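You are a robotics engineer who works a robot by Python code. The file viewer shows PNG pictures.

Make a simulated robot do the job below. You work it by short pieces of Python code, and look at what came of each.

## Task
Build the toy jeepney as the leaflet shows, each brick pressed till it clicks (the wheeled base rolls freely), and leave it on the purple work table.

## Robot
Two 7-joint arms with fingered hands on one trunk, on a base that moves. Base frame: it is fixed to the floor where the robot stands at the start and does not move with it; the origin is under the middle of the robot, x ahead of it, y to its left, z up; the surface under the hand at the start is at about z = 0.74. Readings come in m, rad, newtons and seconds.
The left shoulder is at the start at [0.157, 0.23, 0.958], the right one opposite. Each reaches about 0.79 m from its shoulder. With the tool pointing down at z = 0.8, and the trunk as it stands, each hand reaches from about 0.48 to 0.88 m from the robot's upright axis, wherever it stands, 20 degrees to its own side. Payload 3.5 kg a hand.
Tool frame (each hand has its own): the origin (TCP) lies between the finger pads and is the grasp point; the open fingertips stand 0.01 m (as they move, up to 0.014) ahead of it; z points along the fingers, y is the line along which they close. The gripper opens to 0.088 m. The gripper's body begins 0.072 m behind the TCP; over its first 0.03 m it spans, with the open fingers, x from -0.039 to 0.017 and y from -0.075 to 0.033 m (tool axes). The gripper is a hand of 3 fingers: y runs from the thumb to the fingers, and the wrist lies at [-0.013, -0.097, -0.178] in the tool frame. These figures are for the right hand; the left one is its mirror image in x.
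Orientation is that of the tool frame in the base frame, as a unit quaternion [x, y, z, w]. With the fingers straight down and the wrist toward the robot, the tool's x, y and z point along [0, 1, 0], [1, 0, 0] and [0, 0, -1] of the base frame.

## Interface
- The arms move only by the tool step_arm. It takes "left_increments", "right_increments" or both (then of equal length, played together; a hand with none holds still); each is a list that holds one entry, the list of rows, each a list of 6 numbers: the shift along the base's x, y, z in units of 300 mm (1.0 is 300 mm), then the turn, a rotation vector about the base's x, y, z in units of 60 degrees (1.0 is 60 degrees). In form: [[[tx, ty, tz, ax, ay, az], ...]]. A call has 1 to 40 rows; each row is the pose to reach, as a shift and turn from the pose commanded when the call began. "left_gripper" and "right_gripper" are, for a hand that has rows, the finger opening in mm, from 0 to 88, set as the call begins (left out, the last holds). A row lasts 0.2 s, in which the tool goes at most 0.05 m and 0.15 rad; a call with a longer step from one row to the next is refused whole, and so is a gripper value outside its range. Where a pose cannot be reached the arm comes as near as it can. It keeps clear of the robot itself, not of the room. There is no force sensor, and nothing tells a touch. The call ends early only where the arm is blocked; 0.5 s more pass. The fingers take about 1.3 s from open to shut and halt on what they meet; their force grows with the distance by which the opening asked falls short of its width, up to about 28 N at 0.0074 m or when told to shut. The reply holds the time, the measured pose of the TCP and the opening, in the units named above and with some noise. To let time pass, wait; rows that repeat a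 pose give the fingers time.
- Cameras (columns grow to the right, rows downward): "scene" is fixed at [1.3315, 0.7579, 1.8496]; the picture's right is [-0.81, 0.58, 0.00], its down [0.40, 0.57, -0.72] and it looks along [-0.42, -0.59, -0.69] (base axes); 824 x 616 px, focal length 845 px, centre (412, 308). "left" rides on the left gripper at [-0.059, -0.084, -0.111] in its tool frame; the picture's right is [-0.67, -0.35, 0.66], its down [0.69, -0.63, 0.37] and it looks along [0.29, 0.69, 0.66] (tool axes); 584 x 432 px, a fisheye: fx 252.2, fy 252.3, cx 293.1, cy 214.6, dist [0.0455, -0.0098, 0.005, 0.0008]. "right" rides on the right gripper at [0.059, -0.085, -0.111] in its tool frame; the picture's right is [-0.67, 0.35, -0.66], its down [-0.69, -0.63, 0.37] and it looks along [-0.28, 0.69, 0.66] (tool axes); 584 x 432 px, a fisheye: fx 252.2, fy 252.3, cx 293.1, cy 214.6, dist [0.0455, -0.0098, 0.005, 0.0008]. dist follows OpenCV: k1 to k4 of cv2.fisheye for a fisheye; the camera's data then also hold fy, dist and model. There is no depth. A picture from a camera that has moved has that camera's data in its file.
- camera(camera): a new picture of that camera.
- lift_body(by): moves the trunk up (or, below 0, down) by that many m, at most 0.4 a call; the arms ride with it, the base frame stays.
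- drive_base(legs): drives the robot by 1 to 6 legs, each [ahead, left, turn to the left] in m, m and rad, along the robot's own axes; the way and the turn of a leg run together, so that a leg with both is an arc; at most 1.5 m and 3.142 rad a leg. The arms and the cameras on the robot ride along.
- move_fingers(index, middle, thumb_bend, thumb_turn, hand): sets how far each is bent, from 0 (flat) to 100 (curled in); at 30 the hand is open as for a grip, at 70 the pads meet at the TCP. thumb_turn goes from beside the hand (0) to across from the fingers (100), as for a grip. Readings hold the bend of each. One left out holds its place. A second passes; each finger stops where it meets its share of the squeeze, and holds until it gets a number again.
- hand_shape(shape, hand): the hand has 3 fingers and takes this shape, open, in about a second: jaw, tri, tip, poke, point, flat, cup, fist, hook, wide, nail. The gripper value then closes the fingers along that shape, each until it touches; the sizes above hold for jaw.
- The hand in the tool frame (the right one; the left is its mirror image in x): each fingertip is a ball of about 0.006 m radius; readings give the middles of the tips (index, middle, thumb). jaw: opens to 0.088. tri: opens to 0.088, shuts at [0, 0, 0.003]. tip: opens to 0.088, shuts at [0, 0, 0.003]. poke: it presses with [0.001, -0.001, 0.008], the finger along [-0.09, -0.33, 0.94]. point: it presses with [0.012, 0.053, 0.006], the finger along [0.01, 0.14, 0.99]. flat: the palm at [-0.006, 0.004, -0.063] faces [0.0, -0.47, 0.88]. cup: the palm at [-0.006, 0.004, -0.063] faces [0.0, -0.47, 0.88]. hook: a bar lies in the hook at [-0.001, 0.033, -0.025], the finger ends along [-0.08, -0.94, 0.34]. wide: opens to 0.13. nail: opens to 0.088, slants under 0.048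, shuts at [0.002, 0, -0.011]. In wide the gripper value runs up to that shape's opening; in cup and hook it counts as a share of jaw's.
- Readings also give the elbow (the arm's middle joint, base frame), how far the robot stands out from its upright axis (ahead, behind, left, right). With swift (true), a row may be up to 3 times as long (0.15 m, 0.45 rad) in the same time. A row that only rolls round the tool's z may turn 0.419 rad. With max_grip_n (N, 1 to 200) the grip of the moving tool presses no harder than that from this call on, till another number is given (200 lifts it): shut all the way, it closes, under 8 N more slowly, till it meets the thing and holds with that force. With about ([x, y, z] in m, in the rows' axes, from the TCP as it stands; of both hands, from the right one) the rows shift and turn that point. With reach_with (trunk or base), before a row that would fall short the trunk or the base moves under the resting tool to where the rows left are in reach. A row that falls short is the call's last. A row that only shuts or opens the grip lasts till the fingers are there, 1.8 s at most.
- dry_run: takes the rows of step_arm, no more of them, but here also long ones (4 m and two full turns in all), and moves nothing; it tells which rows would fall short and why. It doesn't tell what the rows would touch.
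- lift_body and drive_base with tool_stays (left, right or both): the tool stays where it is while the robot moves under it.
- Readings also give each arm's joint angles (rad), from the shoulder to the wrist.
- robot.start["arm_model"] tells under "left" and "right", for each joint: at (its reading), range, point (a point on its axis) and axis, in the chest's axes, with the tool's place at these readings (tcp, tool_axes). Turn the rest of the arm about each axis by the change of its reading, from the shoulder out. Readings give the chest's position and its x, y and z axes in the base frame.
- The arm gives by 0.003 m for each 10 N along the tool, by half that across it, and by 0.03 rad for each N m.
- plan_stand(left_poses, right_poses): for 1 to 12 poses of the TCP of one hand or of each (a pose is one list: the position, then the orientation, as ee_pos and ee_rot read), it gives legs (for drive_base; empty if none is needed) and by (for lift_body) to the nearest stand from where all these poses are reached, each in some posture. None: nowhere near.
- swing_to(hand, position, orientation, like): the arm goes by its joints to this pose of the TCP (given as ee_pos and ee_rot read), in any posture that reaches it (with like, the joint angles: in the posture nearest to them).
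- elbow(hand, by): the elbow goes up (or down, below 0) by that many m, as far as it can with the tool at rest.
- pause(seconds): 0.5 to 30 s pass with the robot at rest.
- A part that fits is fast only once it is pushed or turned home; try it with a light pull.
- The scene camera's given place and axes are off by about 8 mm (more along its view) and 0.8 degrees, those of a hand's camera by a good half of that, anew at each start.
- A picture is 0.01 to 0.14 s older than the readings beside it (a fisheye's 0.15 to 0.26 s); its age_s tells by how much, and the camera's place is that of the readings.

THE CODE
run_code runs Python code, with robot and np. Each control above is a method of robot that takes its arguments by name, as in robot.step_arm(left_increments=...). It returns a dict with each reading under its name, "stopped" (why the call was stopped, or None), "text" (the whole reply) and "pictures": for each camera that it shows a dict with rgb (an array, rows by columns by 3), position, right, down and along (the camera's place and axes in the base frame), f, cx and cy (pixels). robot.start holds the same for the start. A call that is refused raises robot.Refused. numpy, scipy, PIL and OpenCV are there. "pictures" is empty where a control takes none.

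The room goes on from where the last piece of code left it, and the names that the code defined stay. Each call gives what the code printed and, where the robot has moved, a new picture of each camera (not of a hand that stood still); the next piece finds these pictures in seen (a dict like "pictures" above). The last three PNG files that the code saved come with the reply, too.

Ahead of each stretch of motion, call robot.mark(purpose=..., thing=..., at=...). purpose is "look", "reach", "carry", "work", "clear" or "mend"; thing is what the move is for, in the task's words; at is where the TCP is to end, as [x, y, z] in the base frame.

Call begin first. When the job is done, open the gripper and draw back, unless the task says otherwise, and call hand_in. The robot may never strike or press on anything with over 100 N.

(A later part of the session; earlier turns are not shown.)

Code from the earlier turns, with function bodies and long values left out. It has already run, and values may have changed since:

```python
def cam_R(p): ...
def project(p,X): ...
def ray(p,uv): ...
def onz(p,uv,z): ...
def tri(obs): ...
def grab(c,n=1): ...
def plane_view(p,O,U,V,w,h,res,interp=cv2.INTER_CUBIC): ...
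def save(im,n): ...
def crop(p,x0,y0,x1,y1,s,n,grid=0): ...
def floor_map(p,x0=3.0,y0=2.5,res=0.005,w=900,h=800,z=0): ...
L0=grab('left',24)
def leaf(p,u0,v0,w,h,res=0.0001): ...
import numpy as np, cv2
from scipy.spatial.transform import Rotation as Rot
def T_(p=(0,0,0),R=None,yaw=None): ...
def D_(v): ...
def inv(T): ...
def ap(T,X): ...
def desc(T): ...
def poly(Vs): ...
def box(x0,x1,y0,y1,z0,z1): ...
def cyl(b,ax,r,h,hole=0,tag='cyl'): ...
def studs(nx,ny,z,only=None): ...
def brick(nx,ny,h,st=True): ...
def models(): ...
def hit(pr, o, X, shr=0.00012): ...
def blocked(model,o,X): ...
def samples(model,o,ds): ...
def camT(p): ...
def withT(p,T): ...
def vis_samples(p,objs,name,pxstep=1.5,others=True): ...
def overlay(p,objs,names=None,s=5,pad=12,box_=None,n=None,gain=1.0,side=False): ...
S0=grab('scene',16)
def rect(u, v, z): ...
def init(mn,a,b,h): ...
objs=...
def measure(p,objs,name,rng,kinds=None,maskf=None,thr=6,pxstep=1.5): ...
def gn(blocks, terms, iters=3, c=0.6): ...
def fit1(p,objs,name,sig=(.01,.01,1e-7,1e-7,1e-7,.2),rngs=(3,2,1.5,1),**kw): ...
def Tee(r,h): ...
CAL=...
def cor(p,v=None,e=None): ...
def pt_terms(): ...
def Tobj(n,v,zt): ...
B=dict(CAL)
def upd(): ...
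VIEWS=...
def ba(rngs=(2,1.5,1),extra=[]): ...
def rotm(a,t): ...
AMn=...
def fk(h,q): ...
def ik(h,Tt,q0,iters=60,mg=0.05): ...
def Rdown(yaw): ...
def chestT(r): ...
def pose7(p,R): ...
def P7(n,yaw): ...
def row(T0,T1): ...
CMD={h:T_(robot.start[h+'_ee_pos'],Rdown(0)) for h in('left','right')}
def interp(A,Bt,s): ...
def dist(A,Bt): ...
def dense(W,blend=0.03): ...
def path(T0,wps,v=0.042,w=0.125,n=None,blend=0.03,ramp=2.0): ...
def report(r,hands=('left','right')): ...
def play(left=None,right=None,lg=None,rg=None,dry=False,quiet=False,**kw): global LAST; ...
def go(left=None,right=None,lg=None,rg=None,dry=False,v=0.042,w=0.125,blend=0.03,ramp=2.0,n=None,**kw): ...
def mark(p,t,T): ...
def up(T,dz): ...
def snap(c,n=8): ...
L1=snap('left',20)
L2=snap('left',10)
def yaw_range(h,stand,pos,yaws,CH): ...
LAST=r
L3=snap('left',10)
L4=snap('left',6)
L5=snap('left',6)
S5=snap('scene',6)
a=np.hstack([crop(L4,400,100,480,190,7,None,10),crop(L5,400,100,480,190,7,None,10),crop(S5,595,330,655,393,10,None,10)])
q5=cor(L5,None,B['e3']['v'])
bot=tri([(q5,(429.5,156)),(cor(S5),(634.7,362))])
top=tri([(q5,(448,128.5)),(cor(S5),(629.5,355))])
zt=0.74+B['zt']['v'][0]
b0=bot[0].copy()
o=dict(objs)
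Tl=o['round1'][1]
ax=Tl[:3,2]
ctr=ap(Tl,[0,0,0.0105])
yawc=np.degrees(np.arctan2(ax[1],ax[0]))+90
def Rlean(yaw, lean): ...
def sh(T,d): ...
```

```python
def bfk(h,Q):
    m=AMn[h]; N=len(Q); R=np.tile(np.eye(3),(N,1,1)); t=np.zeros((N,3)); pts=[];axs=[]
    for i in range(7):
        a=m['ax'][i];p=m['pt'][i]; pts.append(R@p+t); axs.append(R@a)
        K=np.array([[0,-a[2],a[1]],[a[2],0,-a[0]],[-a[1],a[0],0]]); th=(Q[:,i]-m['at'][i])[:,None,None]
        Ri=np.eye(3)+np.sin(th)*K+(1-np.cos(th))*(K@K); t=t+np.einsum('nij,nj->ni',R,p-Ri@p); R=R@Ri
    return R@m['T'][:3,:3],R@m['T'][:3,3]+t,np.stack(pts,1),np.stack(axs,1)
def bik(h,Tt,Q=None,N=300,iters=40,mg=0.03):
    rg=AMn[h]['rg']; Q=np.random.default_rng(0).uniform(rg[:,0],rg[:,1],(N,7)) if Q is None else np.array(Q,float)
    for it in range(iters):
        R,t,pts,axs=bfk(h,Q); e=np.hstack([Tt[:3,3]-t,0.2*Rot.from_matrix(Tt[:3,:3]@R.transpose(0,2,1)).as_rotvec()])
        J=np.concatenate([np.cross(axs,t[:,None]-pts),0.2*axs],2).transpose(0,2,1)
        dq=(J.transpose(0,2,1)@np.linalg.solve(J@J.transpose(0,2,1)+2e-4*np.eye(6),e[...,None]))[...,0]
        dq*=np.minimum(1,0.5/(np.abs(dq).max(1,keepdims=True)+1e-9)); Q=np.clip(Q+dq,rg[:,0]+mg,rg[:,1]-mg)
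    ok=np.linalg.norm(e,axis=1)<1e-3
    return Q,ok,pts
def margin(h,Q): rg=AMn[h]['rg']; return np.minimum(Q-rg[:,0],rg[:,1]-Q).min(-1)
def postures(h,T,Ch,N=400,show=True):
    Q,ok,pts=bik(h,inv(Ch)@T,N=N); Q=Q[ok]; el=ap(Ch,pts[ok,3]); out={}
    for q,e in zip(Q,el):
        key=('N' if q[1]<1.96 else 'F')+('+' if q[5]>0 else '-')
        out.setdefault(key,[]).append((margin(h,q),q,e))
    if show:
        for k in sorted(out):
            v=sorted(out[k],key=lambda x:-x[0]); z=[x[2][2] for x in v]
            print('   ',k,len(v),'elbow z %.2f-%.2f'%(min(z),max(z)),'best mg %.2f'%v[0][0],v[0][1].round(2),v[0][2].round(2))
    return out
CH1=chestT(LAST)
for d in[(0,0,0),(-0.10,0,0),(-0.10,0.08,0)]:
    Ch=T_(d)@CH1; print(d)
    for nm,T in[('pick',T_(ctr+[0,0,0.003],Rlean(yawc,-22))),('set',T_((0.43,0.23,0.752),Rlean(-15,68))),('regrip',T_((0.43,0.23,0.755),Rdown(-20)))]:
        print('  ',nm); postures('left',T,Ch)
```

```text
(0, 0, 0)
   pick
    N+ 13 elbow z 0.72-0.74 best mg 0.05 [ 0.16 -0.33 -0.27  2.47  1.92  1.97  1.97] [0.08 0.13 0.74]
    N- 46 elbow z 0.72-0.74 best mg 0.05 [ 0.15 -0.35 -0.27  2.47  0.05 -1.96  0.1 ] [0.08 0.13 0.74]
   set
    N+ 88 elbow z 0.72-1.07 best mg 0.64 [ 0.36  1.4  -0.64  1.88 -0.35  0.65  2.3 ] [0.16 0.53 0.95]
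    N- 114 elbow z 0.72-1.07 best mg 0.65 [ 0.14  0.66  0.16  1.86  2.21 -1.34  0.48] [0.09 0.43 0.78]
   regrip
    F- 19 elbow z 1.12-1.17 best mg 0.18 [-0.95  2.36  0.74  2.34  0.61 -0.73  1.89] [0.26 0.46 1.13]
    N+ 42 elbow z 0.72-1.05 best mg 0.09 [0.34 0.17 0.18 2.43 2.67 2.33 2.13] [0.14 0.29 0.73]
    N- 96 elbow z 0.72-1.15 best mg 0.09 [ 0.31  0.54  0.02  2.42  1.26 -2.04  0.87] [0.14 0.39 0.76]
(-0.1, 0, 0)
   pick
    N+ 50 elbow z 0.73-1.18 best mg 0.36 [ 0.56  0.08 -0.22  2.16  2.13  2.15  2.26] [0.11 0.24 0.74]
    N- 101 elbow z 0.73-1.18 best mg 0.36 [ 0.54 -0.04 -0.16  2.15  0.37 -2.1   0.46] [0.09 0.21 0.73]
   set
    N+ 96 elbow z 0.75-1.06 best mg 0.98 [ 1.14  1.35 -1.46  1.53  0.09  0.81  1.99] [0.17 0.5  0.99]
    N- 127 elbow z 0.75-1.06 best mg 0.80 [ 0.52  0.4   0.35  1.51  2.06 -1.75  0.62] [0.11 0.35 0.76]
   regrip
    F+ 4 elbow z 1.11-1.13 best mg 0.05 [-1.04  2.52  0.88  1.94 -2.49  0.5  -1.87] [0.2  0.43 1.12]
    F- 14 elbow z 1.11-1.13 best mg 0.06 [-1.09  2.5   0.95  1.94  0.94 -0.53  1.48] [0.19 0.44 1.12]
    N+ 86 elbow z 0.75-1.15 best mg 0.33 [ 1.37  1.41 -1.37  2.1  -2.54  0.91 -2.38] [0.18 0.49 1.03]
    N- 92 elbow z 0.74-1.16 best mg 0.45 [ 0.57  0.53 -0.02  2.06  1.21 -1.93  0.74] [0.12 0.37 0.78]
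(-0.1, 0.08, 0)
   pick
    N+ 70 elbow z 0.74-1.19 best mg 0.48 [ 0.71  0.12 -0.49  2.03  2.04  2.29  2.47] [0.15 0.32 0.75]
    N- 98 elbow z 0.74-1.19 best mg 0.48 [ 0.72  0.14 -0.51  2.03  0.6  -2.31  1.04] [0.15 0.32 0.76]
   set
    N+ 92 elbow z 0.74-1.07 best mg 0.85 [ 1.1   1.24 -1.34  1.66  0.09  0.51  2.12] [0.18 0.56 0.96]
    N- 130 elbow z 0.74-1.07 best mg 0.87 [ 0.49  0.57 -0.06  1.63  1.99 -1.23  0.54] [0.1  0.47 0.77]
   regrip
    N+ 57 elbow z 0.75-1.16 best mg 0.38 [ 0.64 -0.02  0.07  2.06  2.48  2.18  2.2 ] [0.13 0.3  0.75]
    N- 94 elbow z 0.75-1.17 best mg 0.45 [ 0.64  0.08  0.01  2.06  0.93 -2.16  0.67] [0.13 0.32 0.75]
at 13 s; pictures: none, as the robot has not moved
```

```python
base1=np.array([-0.12,0.06,0]); Ch=T_(base1)@CH1
Tp=T_(ctr+[0,0,0.003],Rlean(yawc,-22))
Tup=sh(up(CMD['left'],0.10),base1)
q0,e,_=ik('left',inv(Ch)@Tup,LAST['left_joint angles']); print(q0.round(2),e)
Th=up(Tp,0.12); Th[:3,3]+=[-0.01,0.03,0]
out=postures('left',Th,Ch,N=1500)
c=sorted(out['N-'],key=lambda x:x[2][2])
for m_,q,el in c[::len(c)//14]:
    Q=q0+np.linspace(0,1,21)[:,None]*(q-q0); R,t,pts,_=bfk('left',Q); t=ap(Ch,t); ee=ap(Ch,pts[:,3])
    print(q.round(2),'mg %.2f'%m_,'el',el.round(2),'tcp box',t.min(0).round(2),t.max(0).round(2),'el max y %.2f'%ee[:,1].max())
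```

```text
[-0.05  2.28  0.16  2.31  1.51 -0.45  0.92] 8.598862603167538e-05
    N+ 254 elbow z 0.79-1.28 best mg 0.32 [ 2.52  0.9  -2.23  2.19 -2.4   1.21 -1.93] [0.22 0.38 1.23]
    N- 276 elbow z 0.79-1.28 best mg 0.33 [ 1.3   0.81 -0.77  2.19  1.63 -2.51  1.8 ] [0.25 0.44 0.94]
[ 0.91 -0.11 -0.1   2.16  0.83 -2.83  0.92] mg 0.03 el [0.17 0.22 0.79] tcp box [0.33 0.2  0.82] [0.42 0.41 0.87] el max y 0.60
[ 0.91 -0.16 -0.07  2.16  0.71 -2.76  0.8 ] mg 0.11 el [0.16 0.21 0.79] tcp box [0.33 0.2  0.82] [0.43 0.41 0.88] el max y 0.60
[ 0.91 -0.37  0.05  2.16  0.29 -2.47  0.36] mg 0.03 el [0.14 0.16 0.8 ] tcp box [0.33 0.2  0.85] [0.45 0.42 0.89] el max y 0.60
[ 0.91 -0.37  0.05  2.16  0.28 -2.46  0.35] mg 0.03 el [0.14 0.16 0.8 ] tcp box [0.33 0.2  0.85] [0.45 0.42 0.89] el max y 0.60
[ 1.15  0.64 -0.58  2.18  1.71 -2.83  1.86] mg 0.03 el [0.24 0.41 0.88] tcp box [0.33 0.2  0.81] [0.4  0.4  0.87] el max y 0.60
[ 1.15  0.64 -0.58  2.18  1.71 -2.83  1.86] mg 0.03 el [0.24 0.41 0.88] tcp box [0.33 0.2  0.81] [0.4  0.4  0.87] el max y 0.60
[ 1.18  0.67 -0.61  2.18  1.68 -2.76  1.84] mg 0.10 el [0.24 0.41 0.89] tcp box [0.33 0.2  0.81] [0.4  0.4  0.87] el max y 0.60
[ 1.26  0.77 -0.72  2.18  1.64 -2.58  1.81] mg 0.28 el [0.25 0.43 0.92] tcp box [0.33 0.2  0.82] [0.4  0.4  0.87] el max y 0.60
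[ 1.34  0.85 -0.83  2.19  1.61 -2.43  1.8 ] mg 0.32 el [0.25 0.44 0.96] tcp box [0.33 0.2  0.82] [0.4  0.39 0.87] el max y 0.59
[ 1.43  0.92 -0.93  2.19  1.59 -2.31  1.79] mg 0.32 el [0.25 0.45 0.98] tcp box [0.33 0.2  0.83] [0.4  0.39 0.87] el max y 0.59
[ 1.62  1.01 -1.17  2.2   1.56 -2.09  1.79] mg 0.31 el [0.25 0.46 1.04] tcp box [0.33 0.2  0.83] [0.4  0.39 0.87] el max y 0.59
[ 1.79  1.05 -1.37  2.2   1.53 -1.91  1.8 ] mg 0.31 el [0.25 0.45 1.08] tcp box [0.33 0.2  0.83] [0.4  0.38 0.88] el max y 0.59
[ 2.12  1.05 -1.76  2.2   1.48 -1.61  1.82] mg 0.31 el [0.25 0.43 1.15] tcp box [0.33 0.2  0.84] [0.4  0.38 0.88] el max y 0.59
[ 2.32  1.   -1.99  2.2   1.44 -1.42  1.84] mg 0.31 el [0.24 0.41 1.19] tcp box [0.33 0.19 0.84] [0.4  0.37 0.88] el max y 0.59
[ 2.73  0.7  -2.5   2.18  1.32 -0.89  1.96] mg 0.06 el [0.2  0.31 1.27] tcp box [0.33 0.11 0.81] [0.4  0.35 0.88] el max y 0.59
at 13 s; pictures: none, as the robot has not moved
```

```python
print('sewing table',[onz(cor(S0),uv,0.77).round(2) for uv in[(800,83),(824,70),(640,10)]])
mark('mend','white round brick',Tp)
r=go(left=[up(CMD['left'],0.10)],lg=40)
def baseT(r): x,y,a=r['robot x, y, heading']; return T_([x,y,0],yaw=np.degrees(a))
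def drive(legs,**kw):
    global LAST
    b0=baseT(LAST); r=robot.drive_base(legs=legs,**kw); LAST=r; b1=baseT(r)
    for h in CMD:
        if kw.get('tool_stays') not in(h,'both'): CMD[h]=b1@inv(b0)@CMD[h]
    print('base',r['robot x, y, heading']); report(r); return r
r=drive([[-0.12,0.06,0]])
r=robot.hand_shape(shape='tip',hand='left'); LAST=r; print(r['left_fingertips'],r['left_bend'],r['left_grip_width'])
```

```text
sewing table [array([-0.64, -0.24,  0.77]), array([-0.74, -0.24,  0.77]), array([-0.63, -0.78,  0.77])]
t=13.9 stopped: None
  left [0.4545, 0.2623, 0.8684] err mm [-0.5 -2.7  0.4] rot mrad [0. 0. 4.] w 0.039 tips [[-5.2, 25.9, 2.6], [9.0, 25.9, 2.3], [0.1, -27.2, 1.9]]
base [-0.1186, 0.063, -0.001]
t=15.8 stopped: None
  left [0.3332, 0.3252, 0.869] err mm [-2.1 -2.1  1. ] rot mrad [0. 0. 2.] w 0.0391 tips [[-5.2, 25.9, 2.6], [9.0, 25.9, 2.3], [0.1, -27.2, 1.9]]
  right [0.3647, -0.2201, 1.1006] err mm [-3.5 -2.4  2.5] rot mrad [-1.  1. -2.] w 0.0876 tips [[4.7, 49.2, 3.1], [-8.7, 49.6, 3.2], [0.1, -49.8, 0.9]]
[[0.0001, 0.0466, 0.0029], [0.0061, -0.0035, -0.0362], [0.0001, -0.0503, 0.0006]] [32.0, 91.0, 34.0, 98.0] 0.079
at 17 s; pictures: scene, right, left
```

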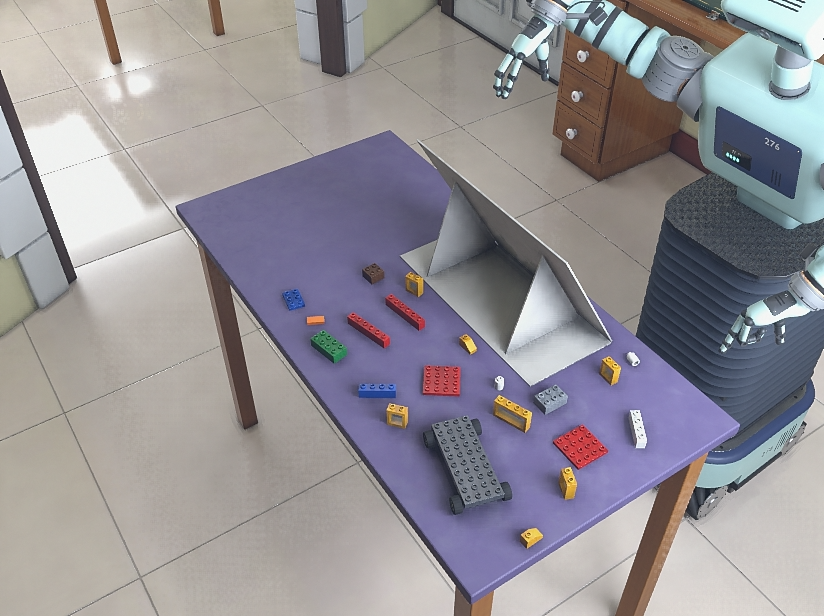

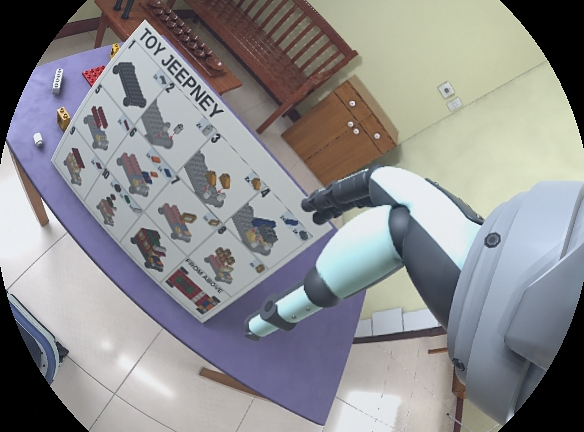

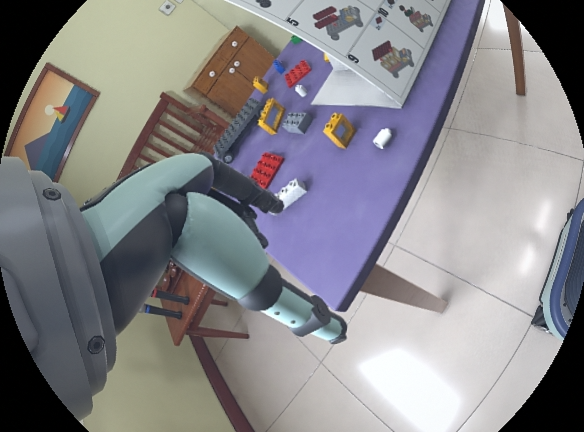

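```python
def swing(h,T,like):
    global LAST
    r=robot.swing_to(hand=h,position=[float(x) for x in T[:3,3]],orientation=[float(x) for x in Rot.from_matrix(T[:3,:3]).as_quat()],like=[float(x) for x in like]); LAST=r; CMD[h]=T.copy(); report(r,[h]); print(r[h+'_joint angles']); return r
r=swing('left',Th,[1.62,1.01,-1.17,2.2,1.56,-2.09,1.79])
Tpre=Tp@T_([0,0,-0.028])
go(left=[Tpre],dry=True)
r=go(left=[Tpre],lg=30); print(r['left_joint angles'])
L6=snap('left',10);S6=snap('scene',6)
o['round1']=('round',Tl)
overlay(cor(L6),o,['round1','winD'],s=5,pad=30,side=True,n='a.png'); crop(S6,580,280,720,400,7,'b.png',10)
```

```text
t=21.7 stopped: None
  left [0.4005, 0.1989, 0.8708] err mm [ 0.1  0.4 -0.5] rot mrad [ 2.  4. -0.] w 0.0813 tips [[-0.1, 48.0, 1.4], [7.8, -2.6, -39.5], [-0.4, -51.0, 1.0]]
[1.634, 1.021, -1.169, 2.218, 1.578, -2.093, 1.808]
every row is in reach
t=23.9 stopped: None
  left [0.4085, 0.1578, 0.7774] err mm [ 0.9 -0.6  0.2] rot mrad [ 0.  6. -0.] w 0.0267 tips [[-1.3, 14.8, 2.0], [7.0, -3.5, -39.3], [-0.8, -17.2, 2.0]]
[1.487, 0.812, -1.292, 2.075, 1.288, -2.035, 1.841]
at 24 s; pictures: scene, left, a.png, b.png
```

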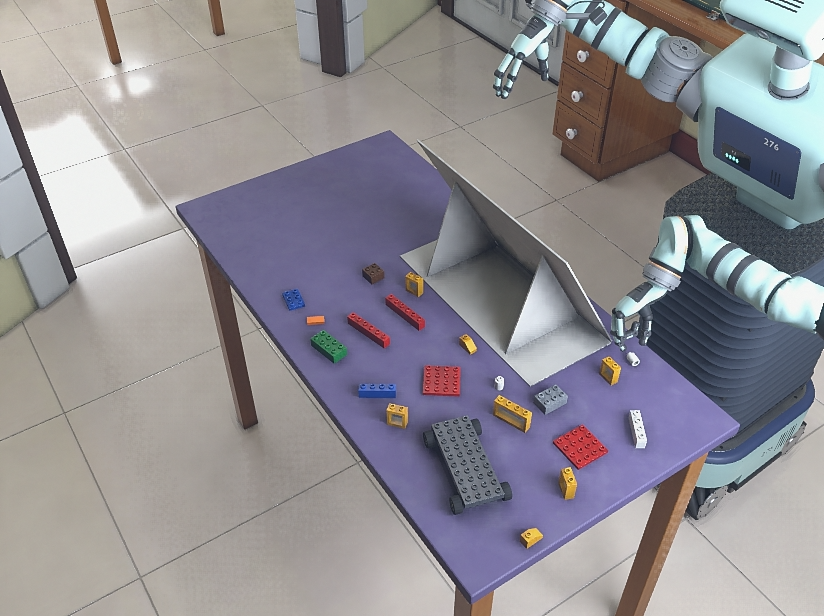

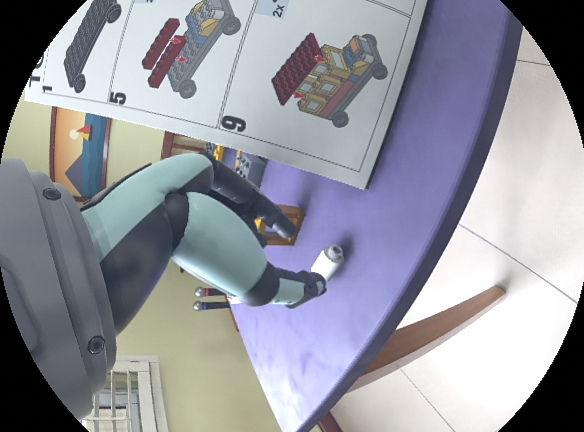

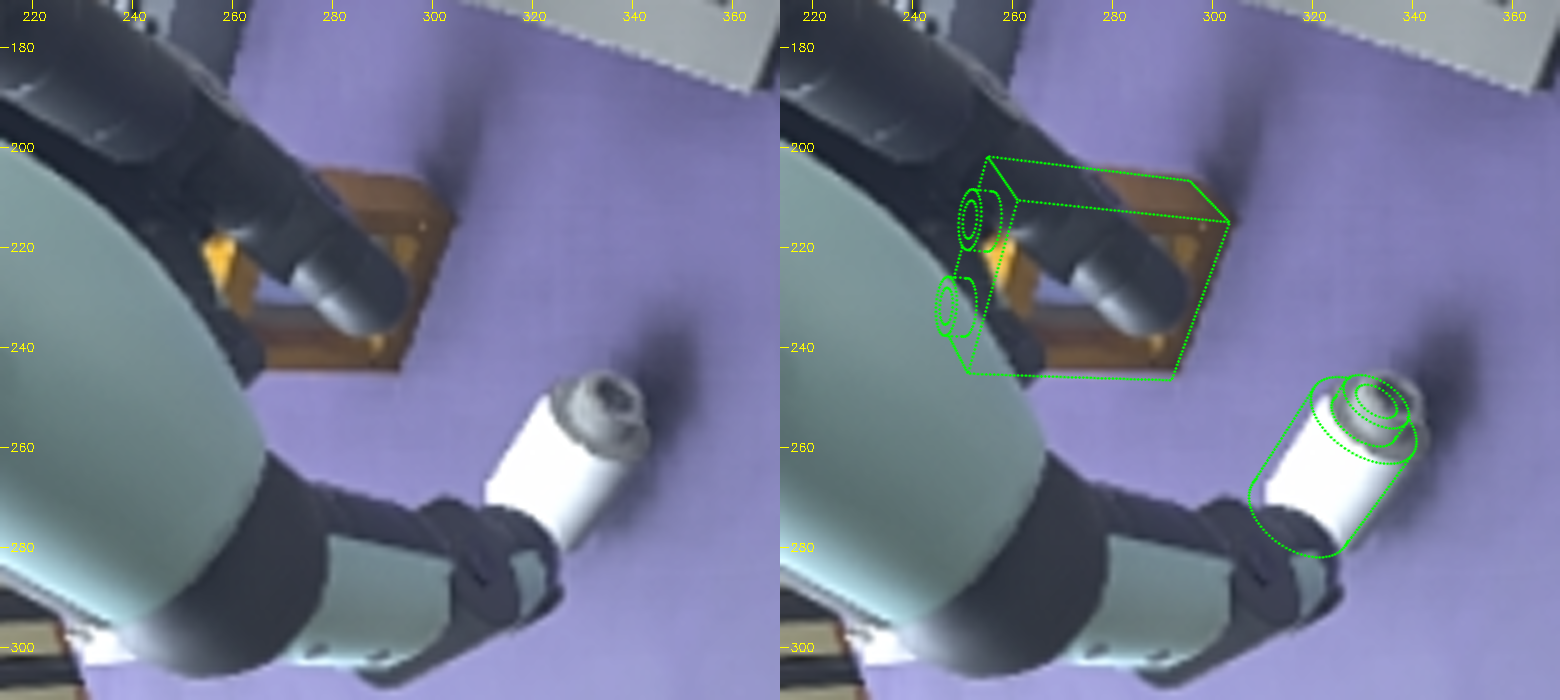

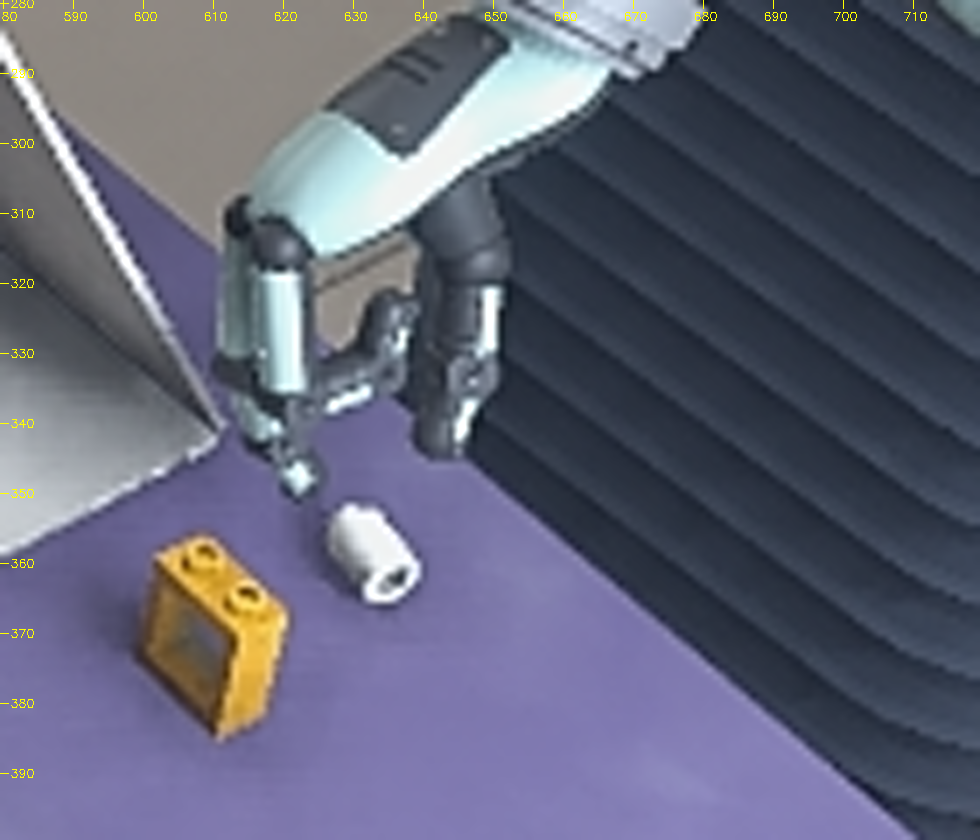

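```python
def fitcam(q,objs,names,sig=(.003,.003,.003,.003,.003,.003),rngs=(4,3,2,1.5,1),**kw):
    T0=camT(q); Bc={'c':dict(v=np.zeros(6),sig=sig)}
    def qq(v): return withT(q,T_(T0[:3,3]+v[:3],Rot.from_rotvec(v[3:]).as_matrix()@T0[:3,:3]))
    for rng in rngs:
        terms=[]
        for n in names:
            m=measure(qq(Bc['c']['v']),objs,n,rng,**kw)
            if m is None or len(m['X'])<3: continue
            terms.append((['c'],lambda v,m=m,n=n:(project(qq(v),ap(objs[n][1],m['X']))*m['n']).sum(1)-m['d'],m['w'],True))
        gn(Bc,terms,2,c=max(rng*0.4,0.4))
    return qq(Bc['c']['v']),Bc['c']
def polymask(polys,shape=(432,584)):
    m=np.zeros(shape,np.uint8)
    for p in polys: cv2.fillPoly(m,[np.array(p,np.int32)],1)
    return m>0
L6['mask']=polymask([[(200,150),(270,195),(298,225),(295,240),(270,240),(268,262),(305,268),(322,272),(330,295),(280,315),(150,300)]])
q6,b=fitcam(cor(L6),o,['round1','winD']); print((b['v']*1000).round(2),(b['sd']*1000).round(2))
im=overlay(q6,o,['round1','winD'],s=8,box_=(240,190,360,310))
W=ap(L6['ee'],L6['tips'])
for X in W:
    u=project(cor(L6),X); cv2.circle(im,(int((u[0]-240+.5)*8),int((u[1]-190+.5)*8)),int(8*252*0.006/np.linalg.norm(X-L6['position'])),(255,0,0),1)
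save(im,'a.png')
MOUNT={h:inv(Tee(robot.start,h))@camT(robot.start['pictures'][h]) for h in('left','right')}
for p in(L0,L1,L2,L3,L4,L6):
    ee=p.get('ee',Tee(robot.start,'left')); print(desc(inv(ee)@camT(p)))
```

```text
[ 0.27  0.65  1.94 -0.04  0.96  1.13] [0.89 0.75 0.98 2.95 2.8  2.58]
mm[-58.34 -84.46 -110.16] yaw -152.60 pitch -40.88 roll 29.08
mm[-56.86 -84.58 -111.05] yaw -152.35 pitch -40.75 roll 28.81
mm[-57.14 -84.14 -110.40] yaw -152.57 pitch -40.92 roll 29.03
mm[-57.33 -85.13 -110.52] yaw -152.56 pitch -41.01 roll 29.03
mm[-57.69 -84.29 -111.60] yaw -152.49 pitch -40.96 roll 29.00
mm[-59.00 -86.07 -109.80] yaw -152.61 pitch -40.87 roll 29.02
at 24 s; pictures: a.png
```

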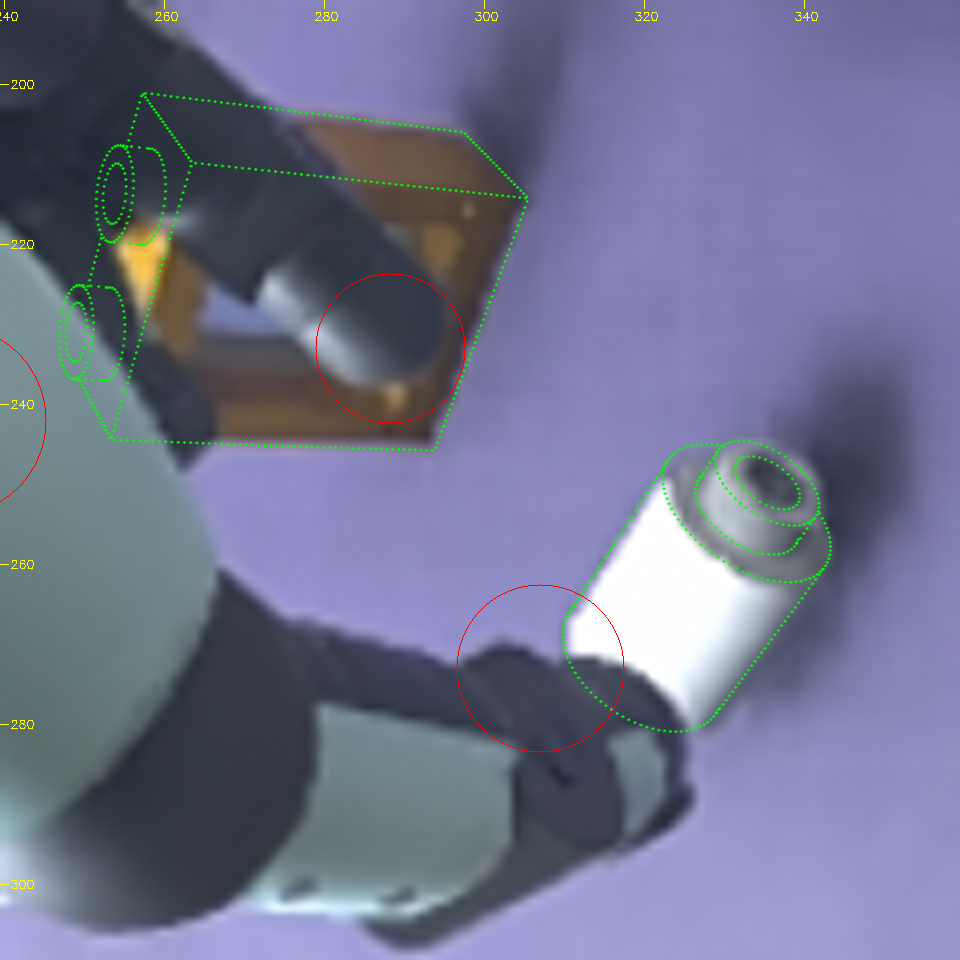

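```python
def meanT(Ts): return T_(np.mean([T[:3,3] for T in Ts],0),Rot.from_matrix([T[:3,:3] for T in Ts]).mean().as_matrix())
MOUNT['left']=meanT([inv(p.get('ee',Tee(robot.start,'left')))@camT(p) for p in(L0,L1,L2,L3,L4,L6)]); MOUNT['left'][:3,3]=[-0.0587,-0.0845,-0.111]
Mx=np.diag([-1,1,1,1.]); MOUNT['right']=Mx@MOUNT['left']@Mx
def toolT(q): return camT(q)@inv(MOUNT[q['cam']]@D_(CAL[q['cam']]['v']))   # from a corrected picture
Tnow=toolT(q6); print(desc(Tnow)); print(desc(CMD['left']))
Tw=T_(ctr+[0,0,-0.0008]-Tp[:3,:3]@[-0.0008,-0.002,0.0025],Tp[:3,:3])
Tg=sh(Tw,CMD['left'][:3,3]-Tnow[:3,3])
r=go(left=[Tg],v=0.015)
L7=snap('left',4)
r=play(left=[Tg],lg=0,max_grip_n=5)
L8=snap('left',6);S8=snap('scene',6)
save(np.hstack([crop(L7,250,200,350,310,7,None,10),crop(L8,250,200,350,310,7,None,10)]),'a.png'); crop(S8,595,310,670,390,10,'b.png',10)
```

```text
mm[407.10 159.23 778.00] yaw 74.24 pitch -21.88 roll -179.63
mm[407.58 158.43 777.24] yaw 74.25 pitch -22.00 roll 180.00
t=25.2 stopped: None
  left [0.4133, 0.1657, 0.75] err mm [ 0.5 -1.3  0.7] rot mrad [ 0.  6. -0.] w 0.0315 tips [[0.3, 20.5, 3.0], [7.0, -3.5, -39.3], [0.3, -21.7, 2.4]]
t=25.9 stopped: None
  left [0.4135, 0.1659, 0.7501] err mm [ 0.7 -1.1  0.8] rot mrad [-1.  5. -0.] w 0.0223 tips [[-0.5, 17.4, 2.5], [7.0, -3.5, -39.3], [0.7, -16.0, 2.2]]
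at 26 s; pictures: scene, left, a.png, b.png
```

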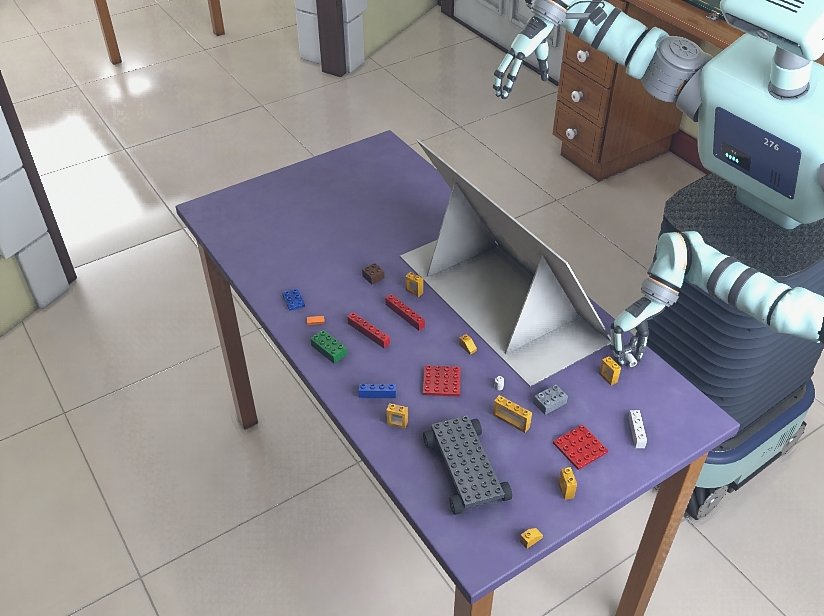

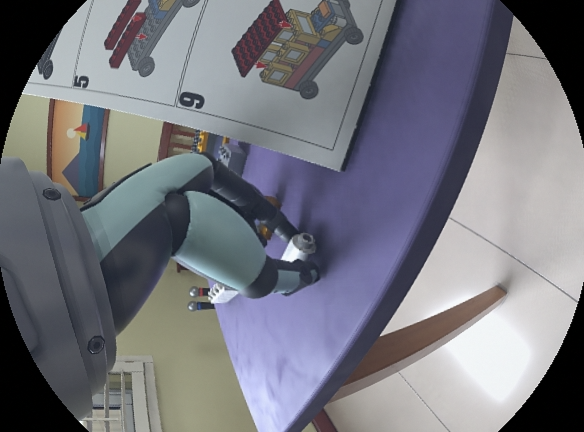

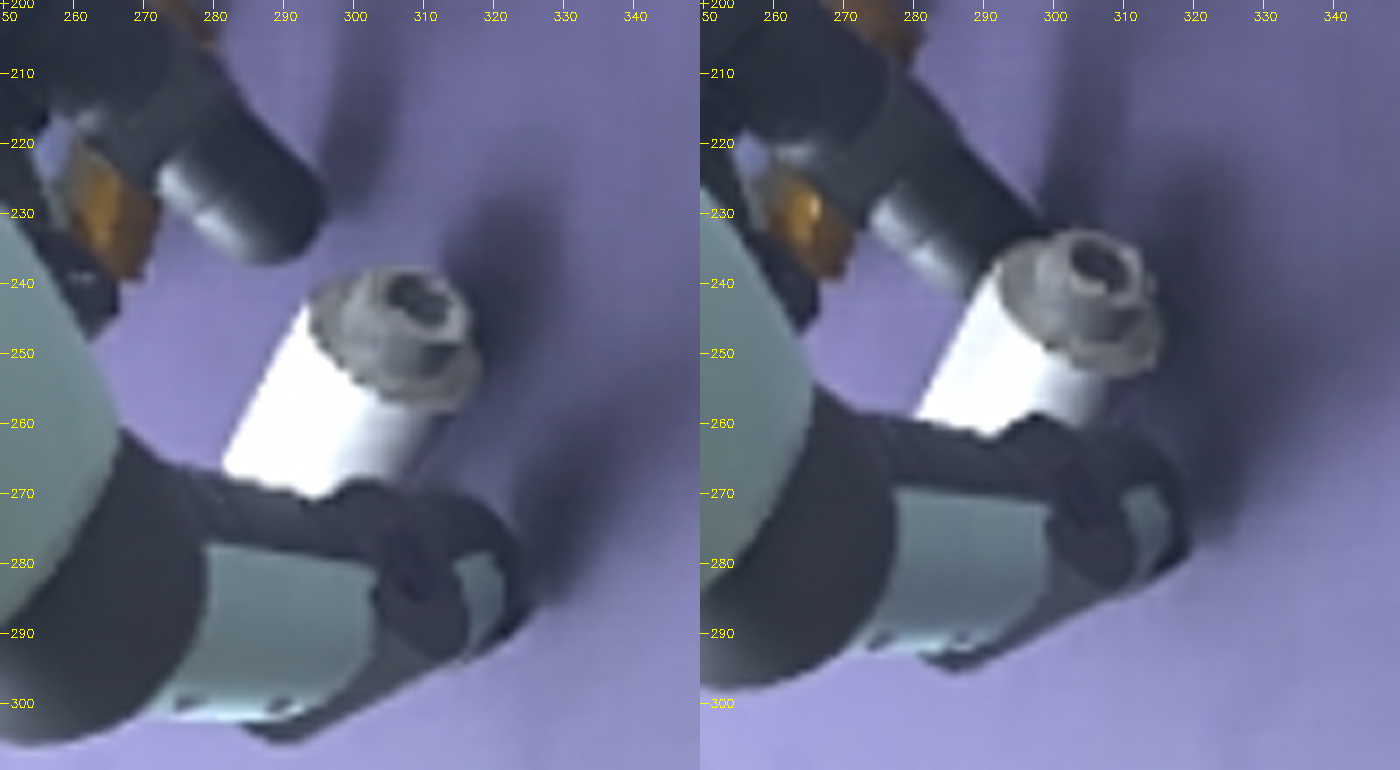

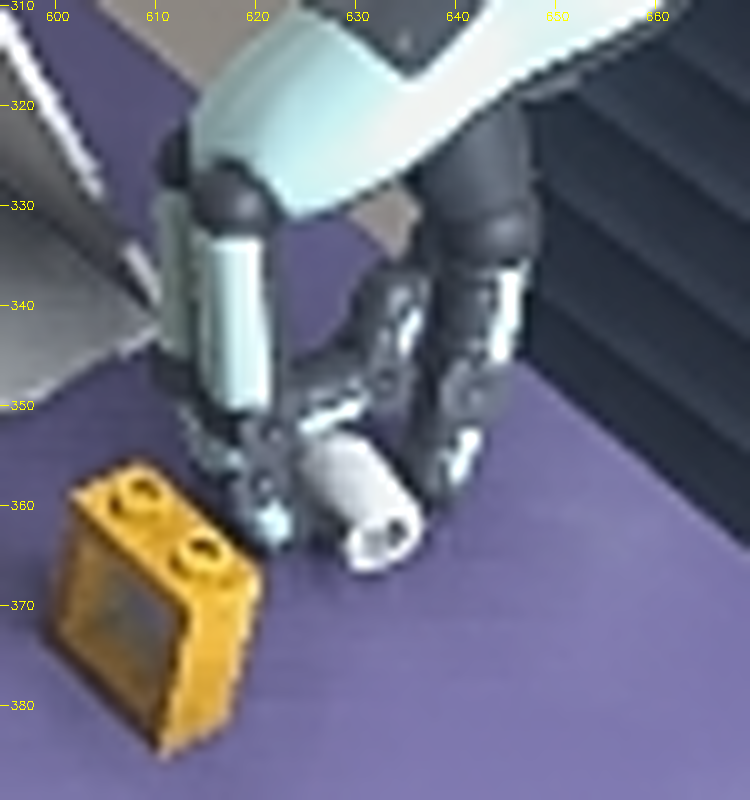

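```python
r=play(left=[CMD['left']]*2+path(CMD['left'],[up(CMD['left'],0.015)],v=0.006,ramp=1))
L9=snap('left',6);S9=snap('scene',6)
save(np.hstack([crop(L8,250,200,350,310,7,None,10),crop(L9,250,200,350,310,7,None,10)]),'a.png'); crop(S9,595,310,670,390,10,'b.png',10)
```

```text
t=27.7 stopped: None
  left [0.4129, 0.1674, 0.7658] err mm [0.1 0.4 1.5] rot mrad [-1.  5. -0.] w 0.0078 tips [[-1.4, 13.2, 3.9], [7.6, -3.1, -46.1], [-0.4, -10.8, 3.2]]
at 28 s; pictures: scene, left, a.png, b.png
```

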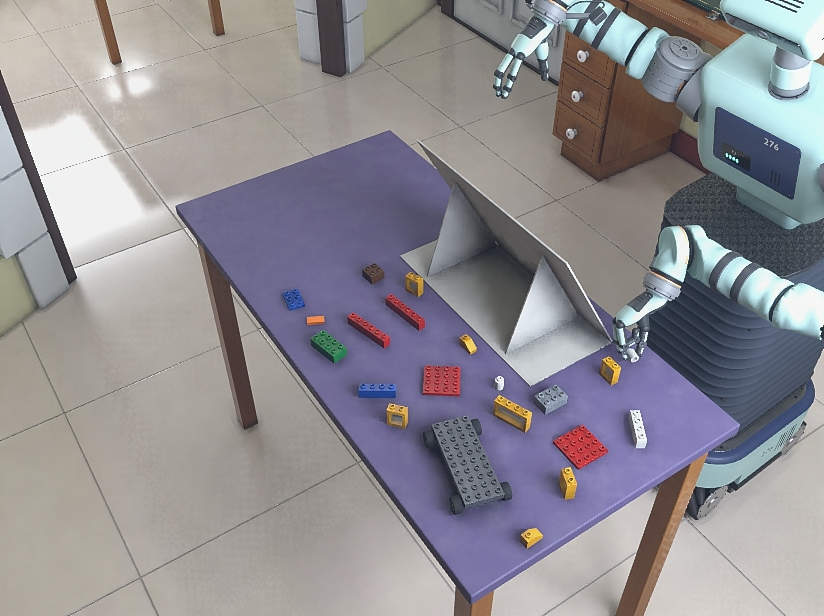

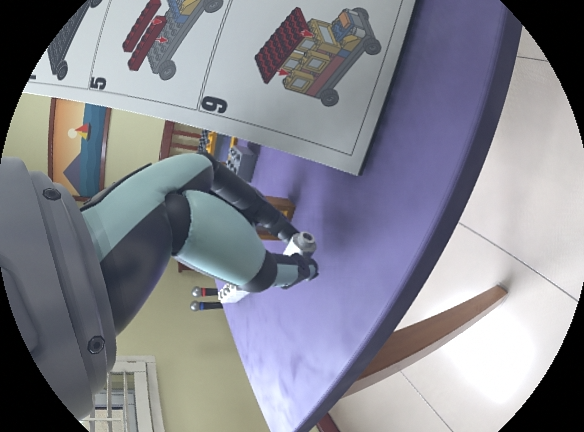

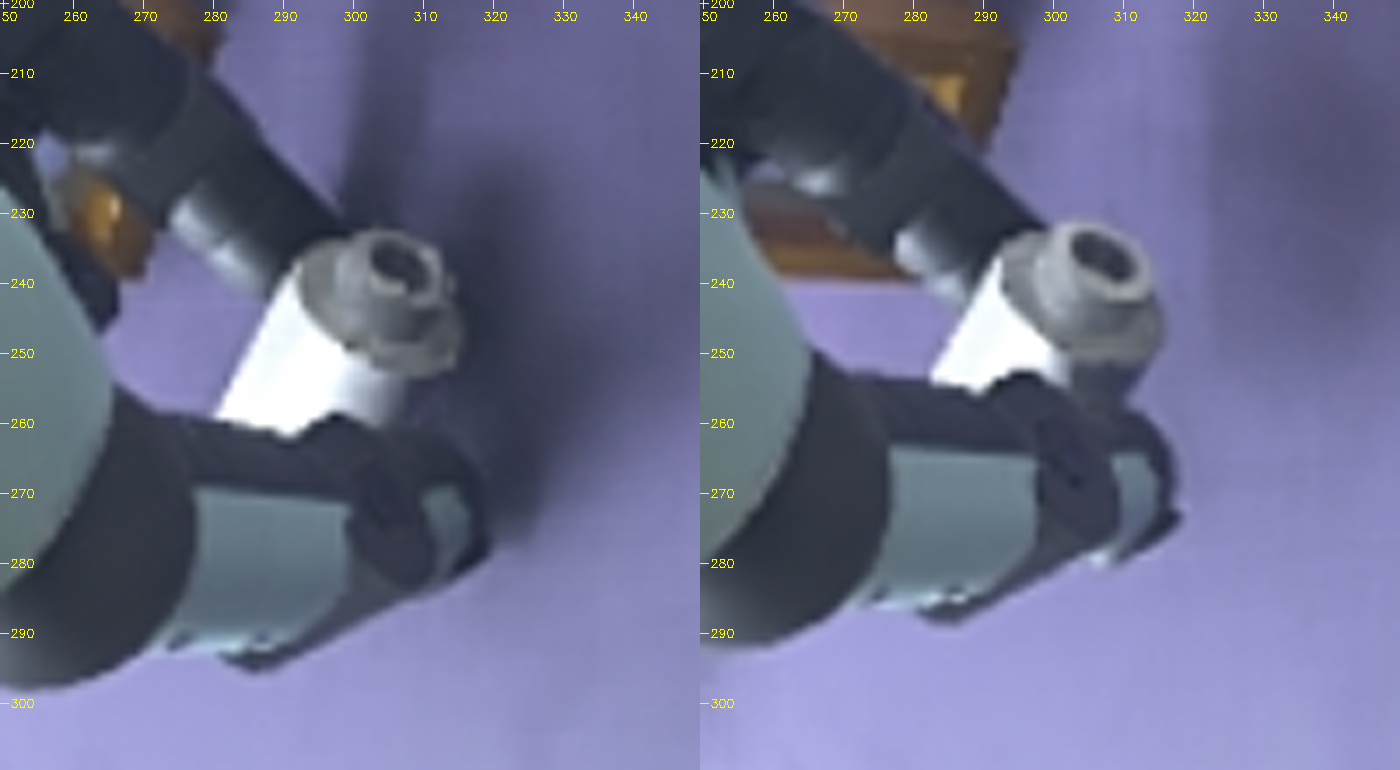

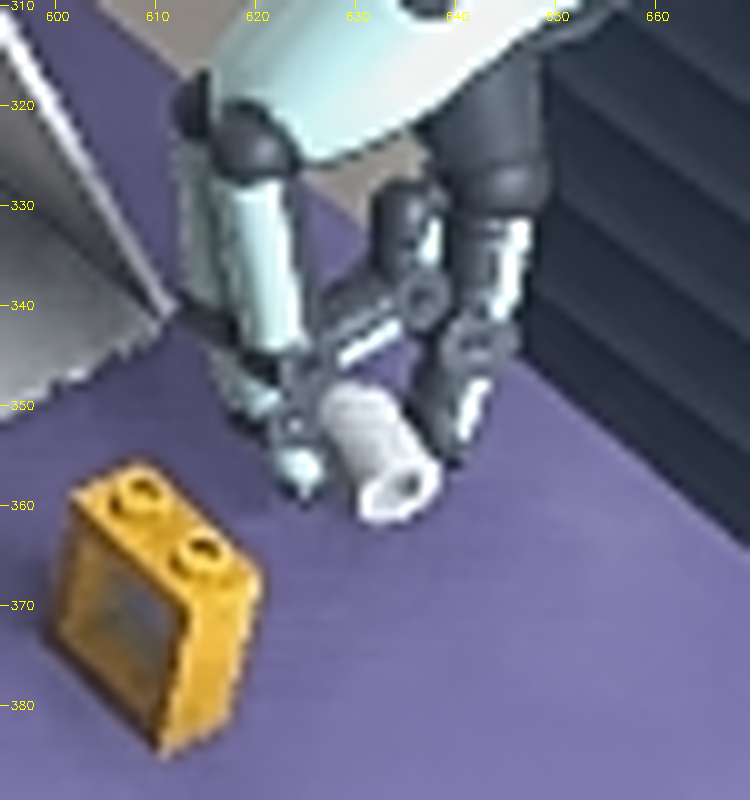

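```python
L9['mask']=polymask([[(200,150),(265,250),(290,255),(296,250),(304,256),(312,256),(322,270),(280,300),(150,300)]])
q9=cor(L9); T9=toolT(q9)
oh={'r':('round',T9@inv(Tw)@sh(Tl,[0.002,0,0]))}
b,st=fit1(q9,oh,'r',sig=(.003,.003,.003,.1,.1,1e-7),rngs=(4,3,2,1.5,1)); print(st,(b['sd']*1000).round(1))
Hd=inv(T9)@oh['r'][1]; print('in hand',Hd.round(4))
overlay(q9,oh,s=10,side=True,n='a.png')
Re=Rlean(-15,63); print('axis',Re@Hd[:3,2])
bz=np.array([0.42,0.235,0.7400+0.012]); Te=T_(bz-Re@Hd[:3,3],Re)
wp=[up(CMD['left'],0.02),up(Te,0.012),Te]
go(left=wp,dry=True,blend=0.012)
```

```text
[(134, 138, 0.25)] [ 1.1  1.4  1.  28.4 23.3  0. ]
in hand [[ 3.512e-01 -2.410e-02 -9.360e-01  9.600e-03]
 [ 3.000e-04 -9.997e-01  2.580e-02  9.000e-04]
 [-9.363e-01 -9.400e-03 -3.510e-01  6.200e-03]
 [ 0.000e+00  0.000e+00  0.000e+00  1.000e+00]]
axis [-0.00408141 -0.11501601  0.99335525]
every row is in reach
at 28 s; pictures: scene, a.png
```

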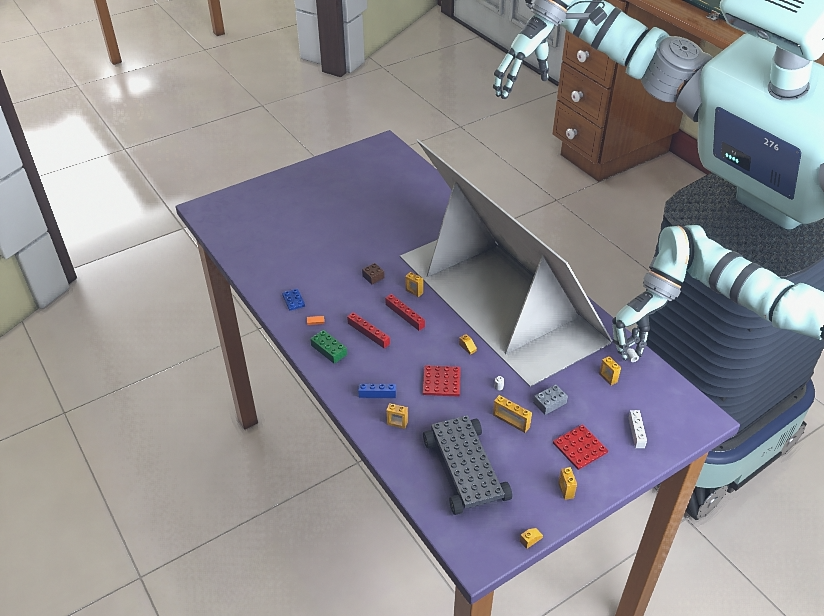

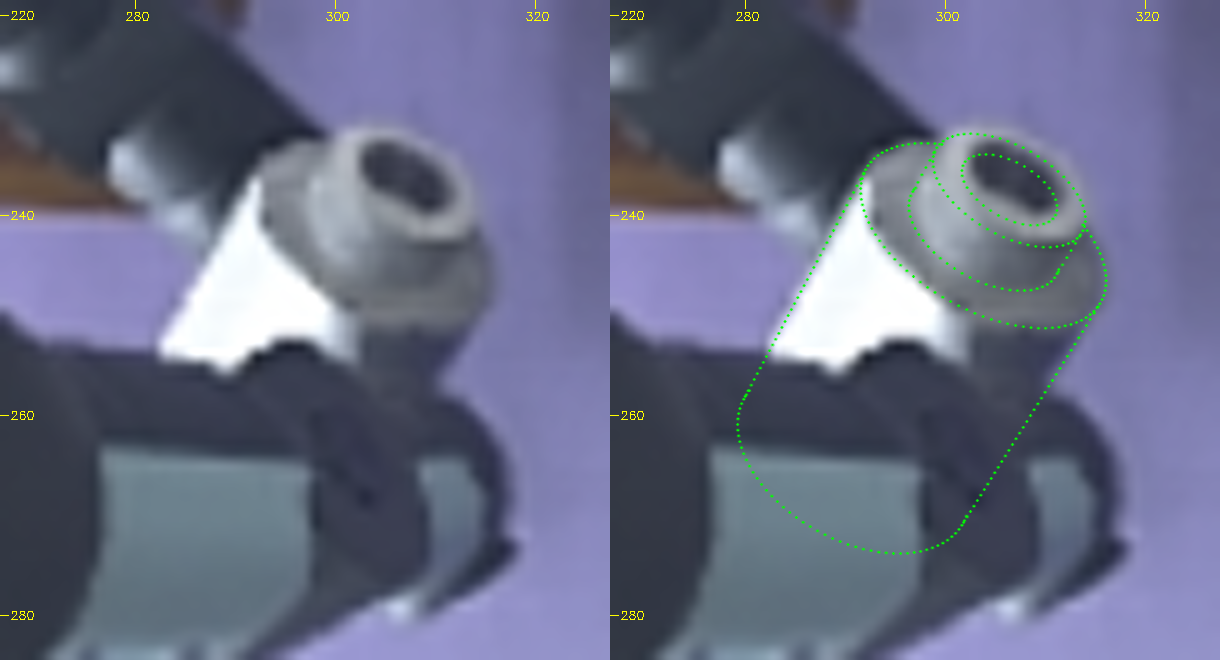

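```python
mark('mend','white round brick',up(Te,-0.012))
r=go(left=wp,blend=0.012,w=0.11); print(r['left_joint angles'])
L10=snap('left',8);S10=snap('scene',8)
q10=cor(L10); oh={'r':('round',toolT(q10)@Hd)}; print(desc(oh['r'][1]))
overlay(q10,oh,s=8,pad=25,side=True,n='a.png'); overlay(cor(S10),oh,s=8,pad=45,side=True,n='b.png')
```

```text
t=31.3 stopped: None
  left [0.4186, 0.2363, 0.7639] err mm [-0.9 -0.1  0.5] rot mrad [-2.  6. -1.] w 0.0122 tips [[0.8, 13.2, 2.3], [6.8, -3.1, -44.0], [-1.4, -11.6, 2.7]]
[0.656, 1.089, -0.569, 1.667, 2.409, -0.726, 0.188]
mm[419.92 236.25 750.90] yaw 74.96 pitch -6.31 roll 1.72
at 31 s; pictures: scene, left, a.png, b.png
```

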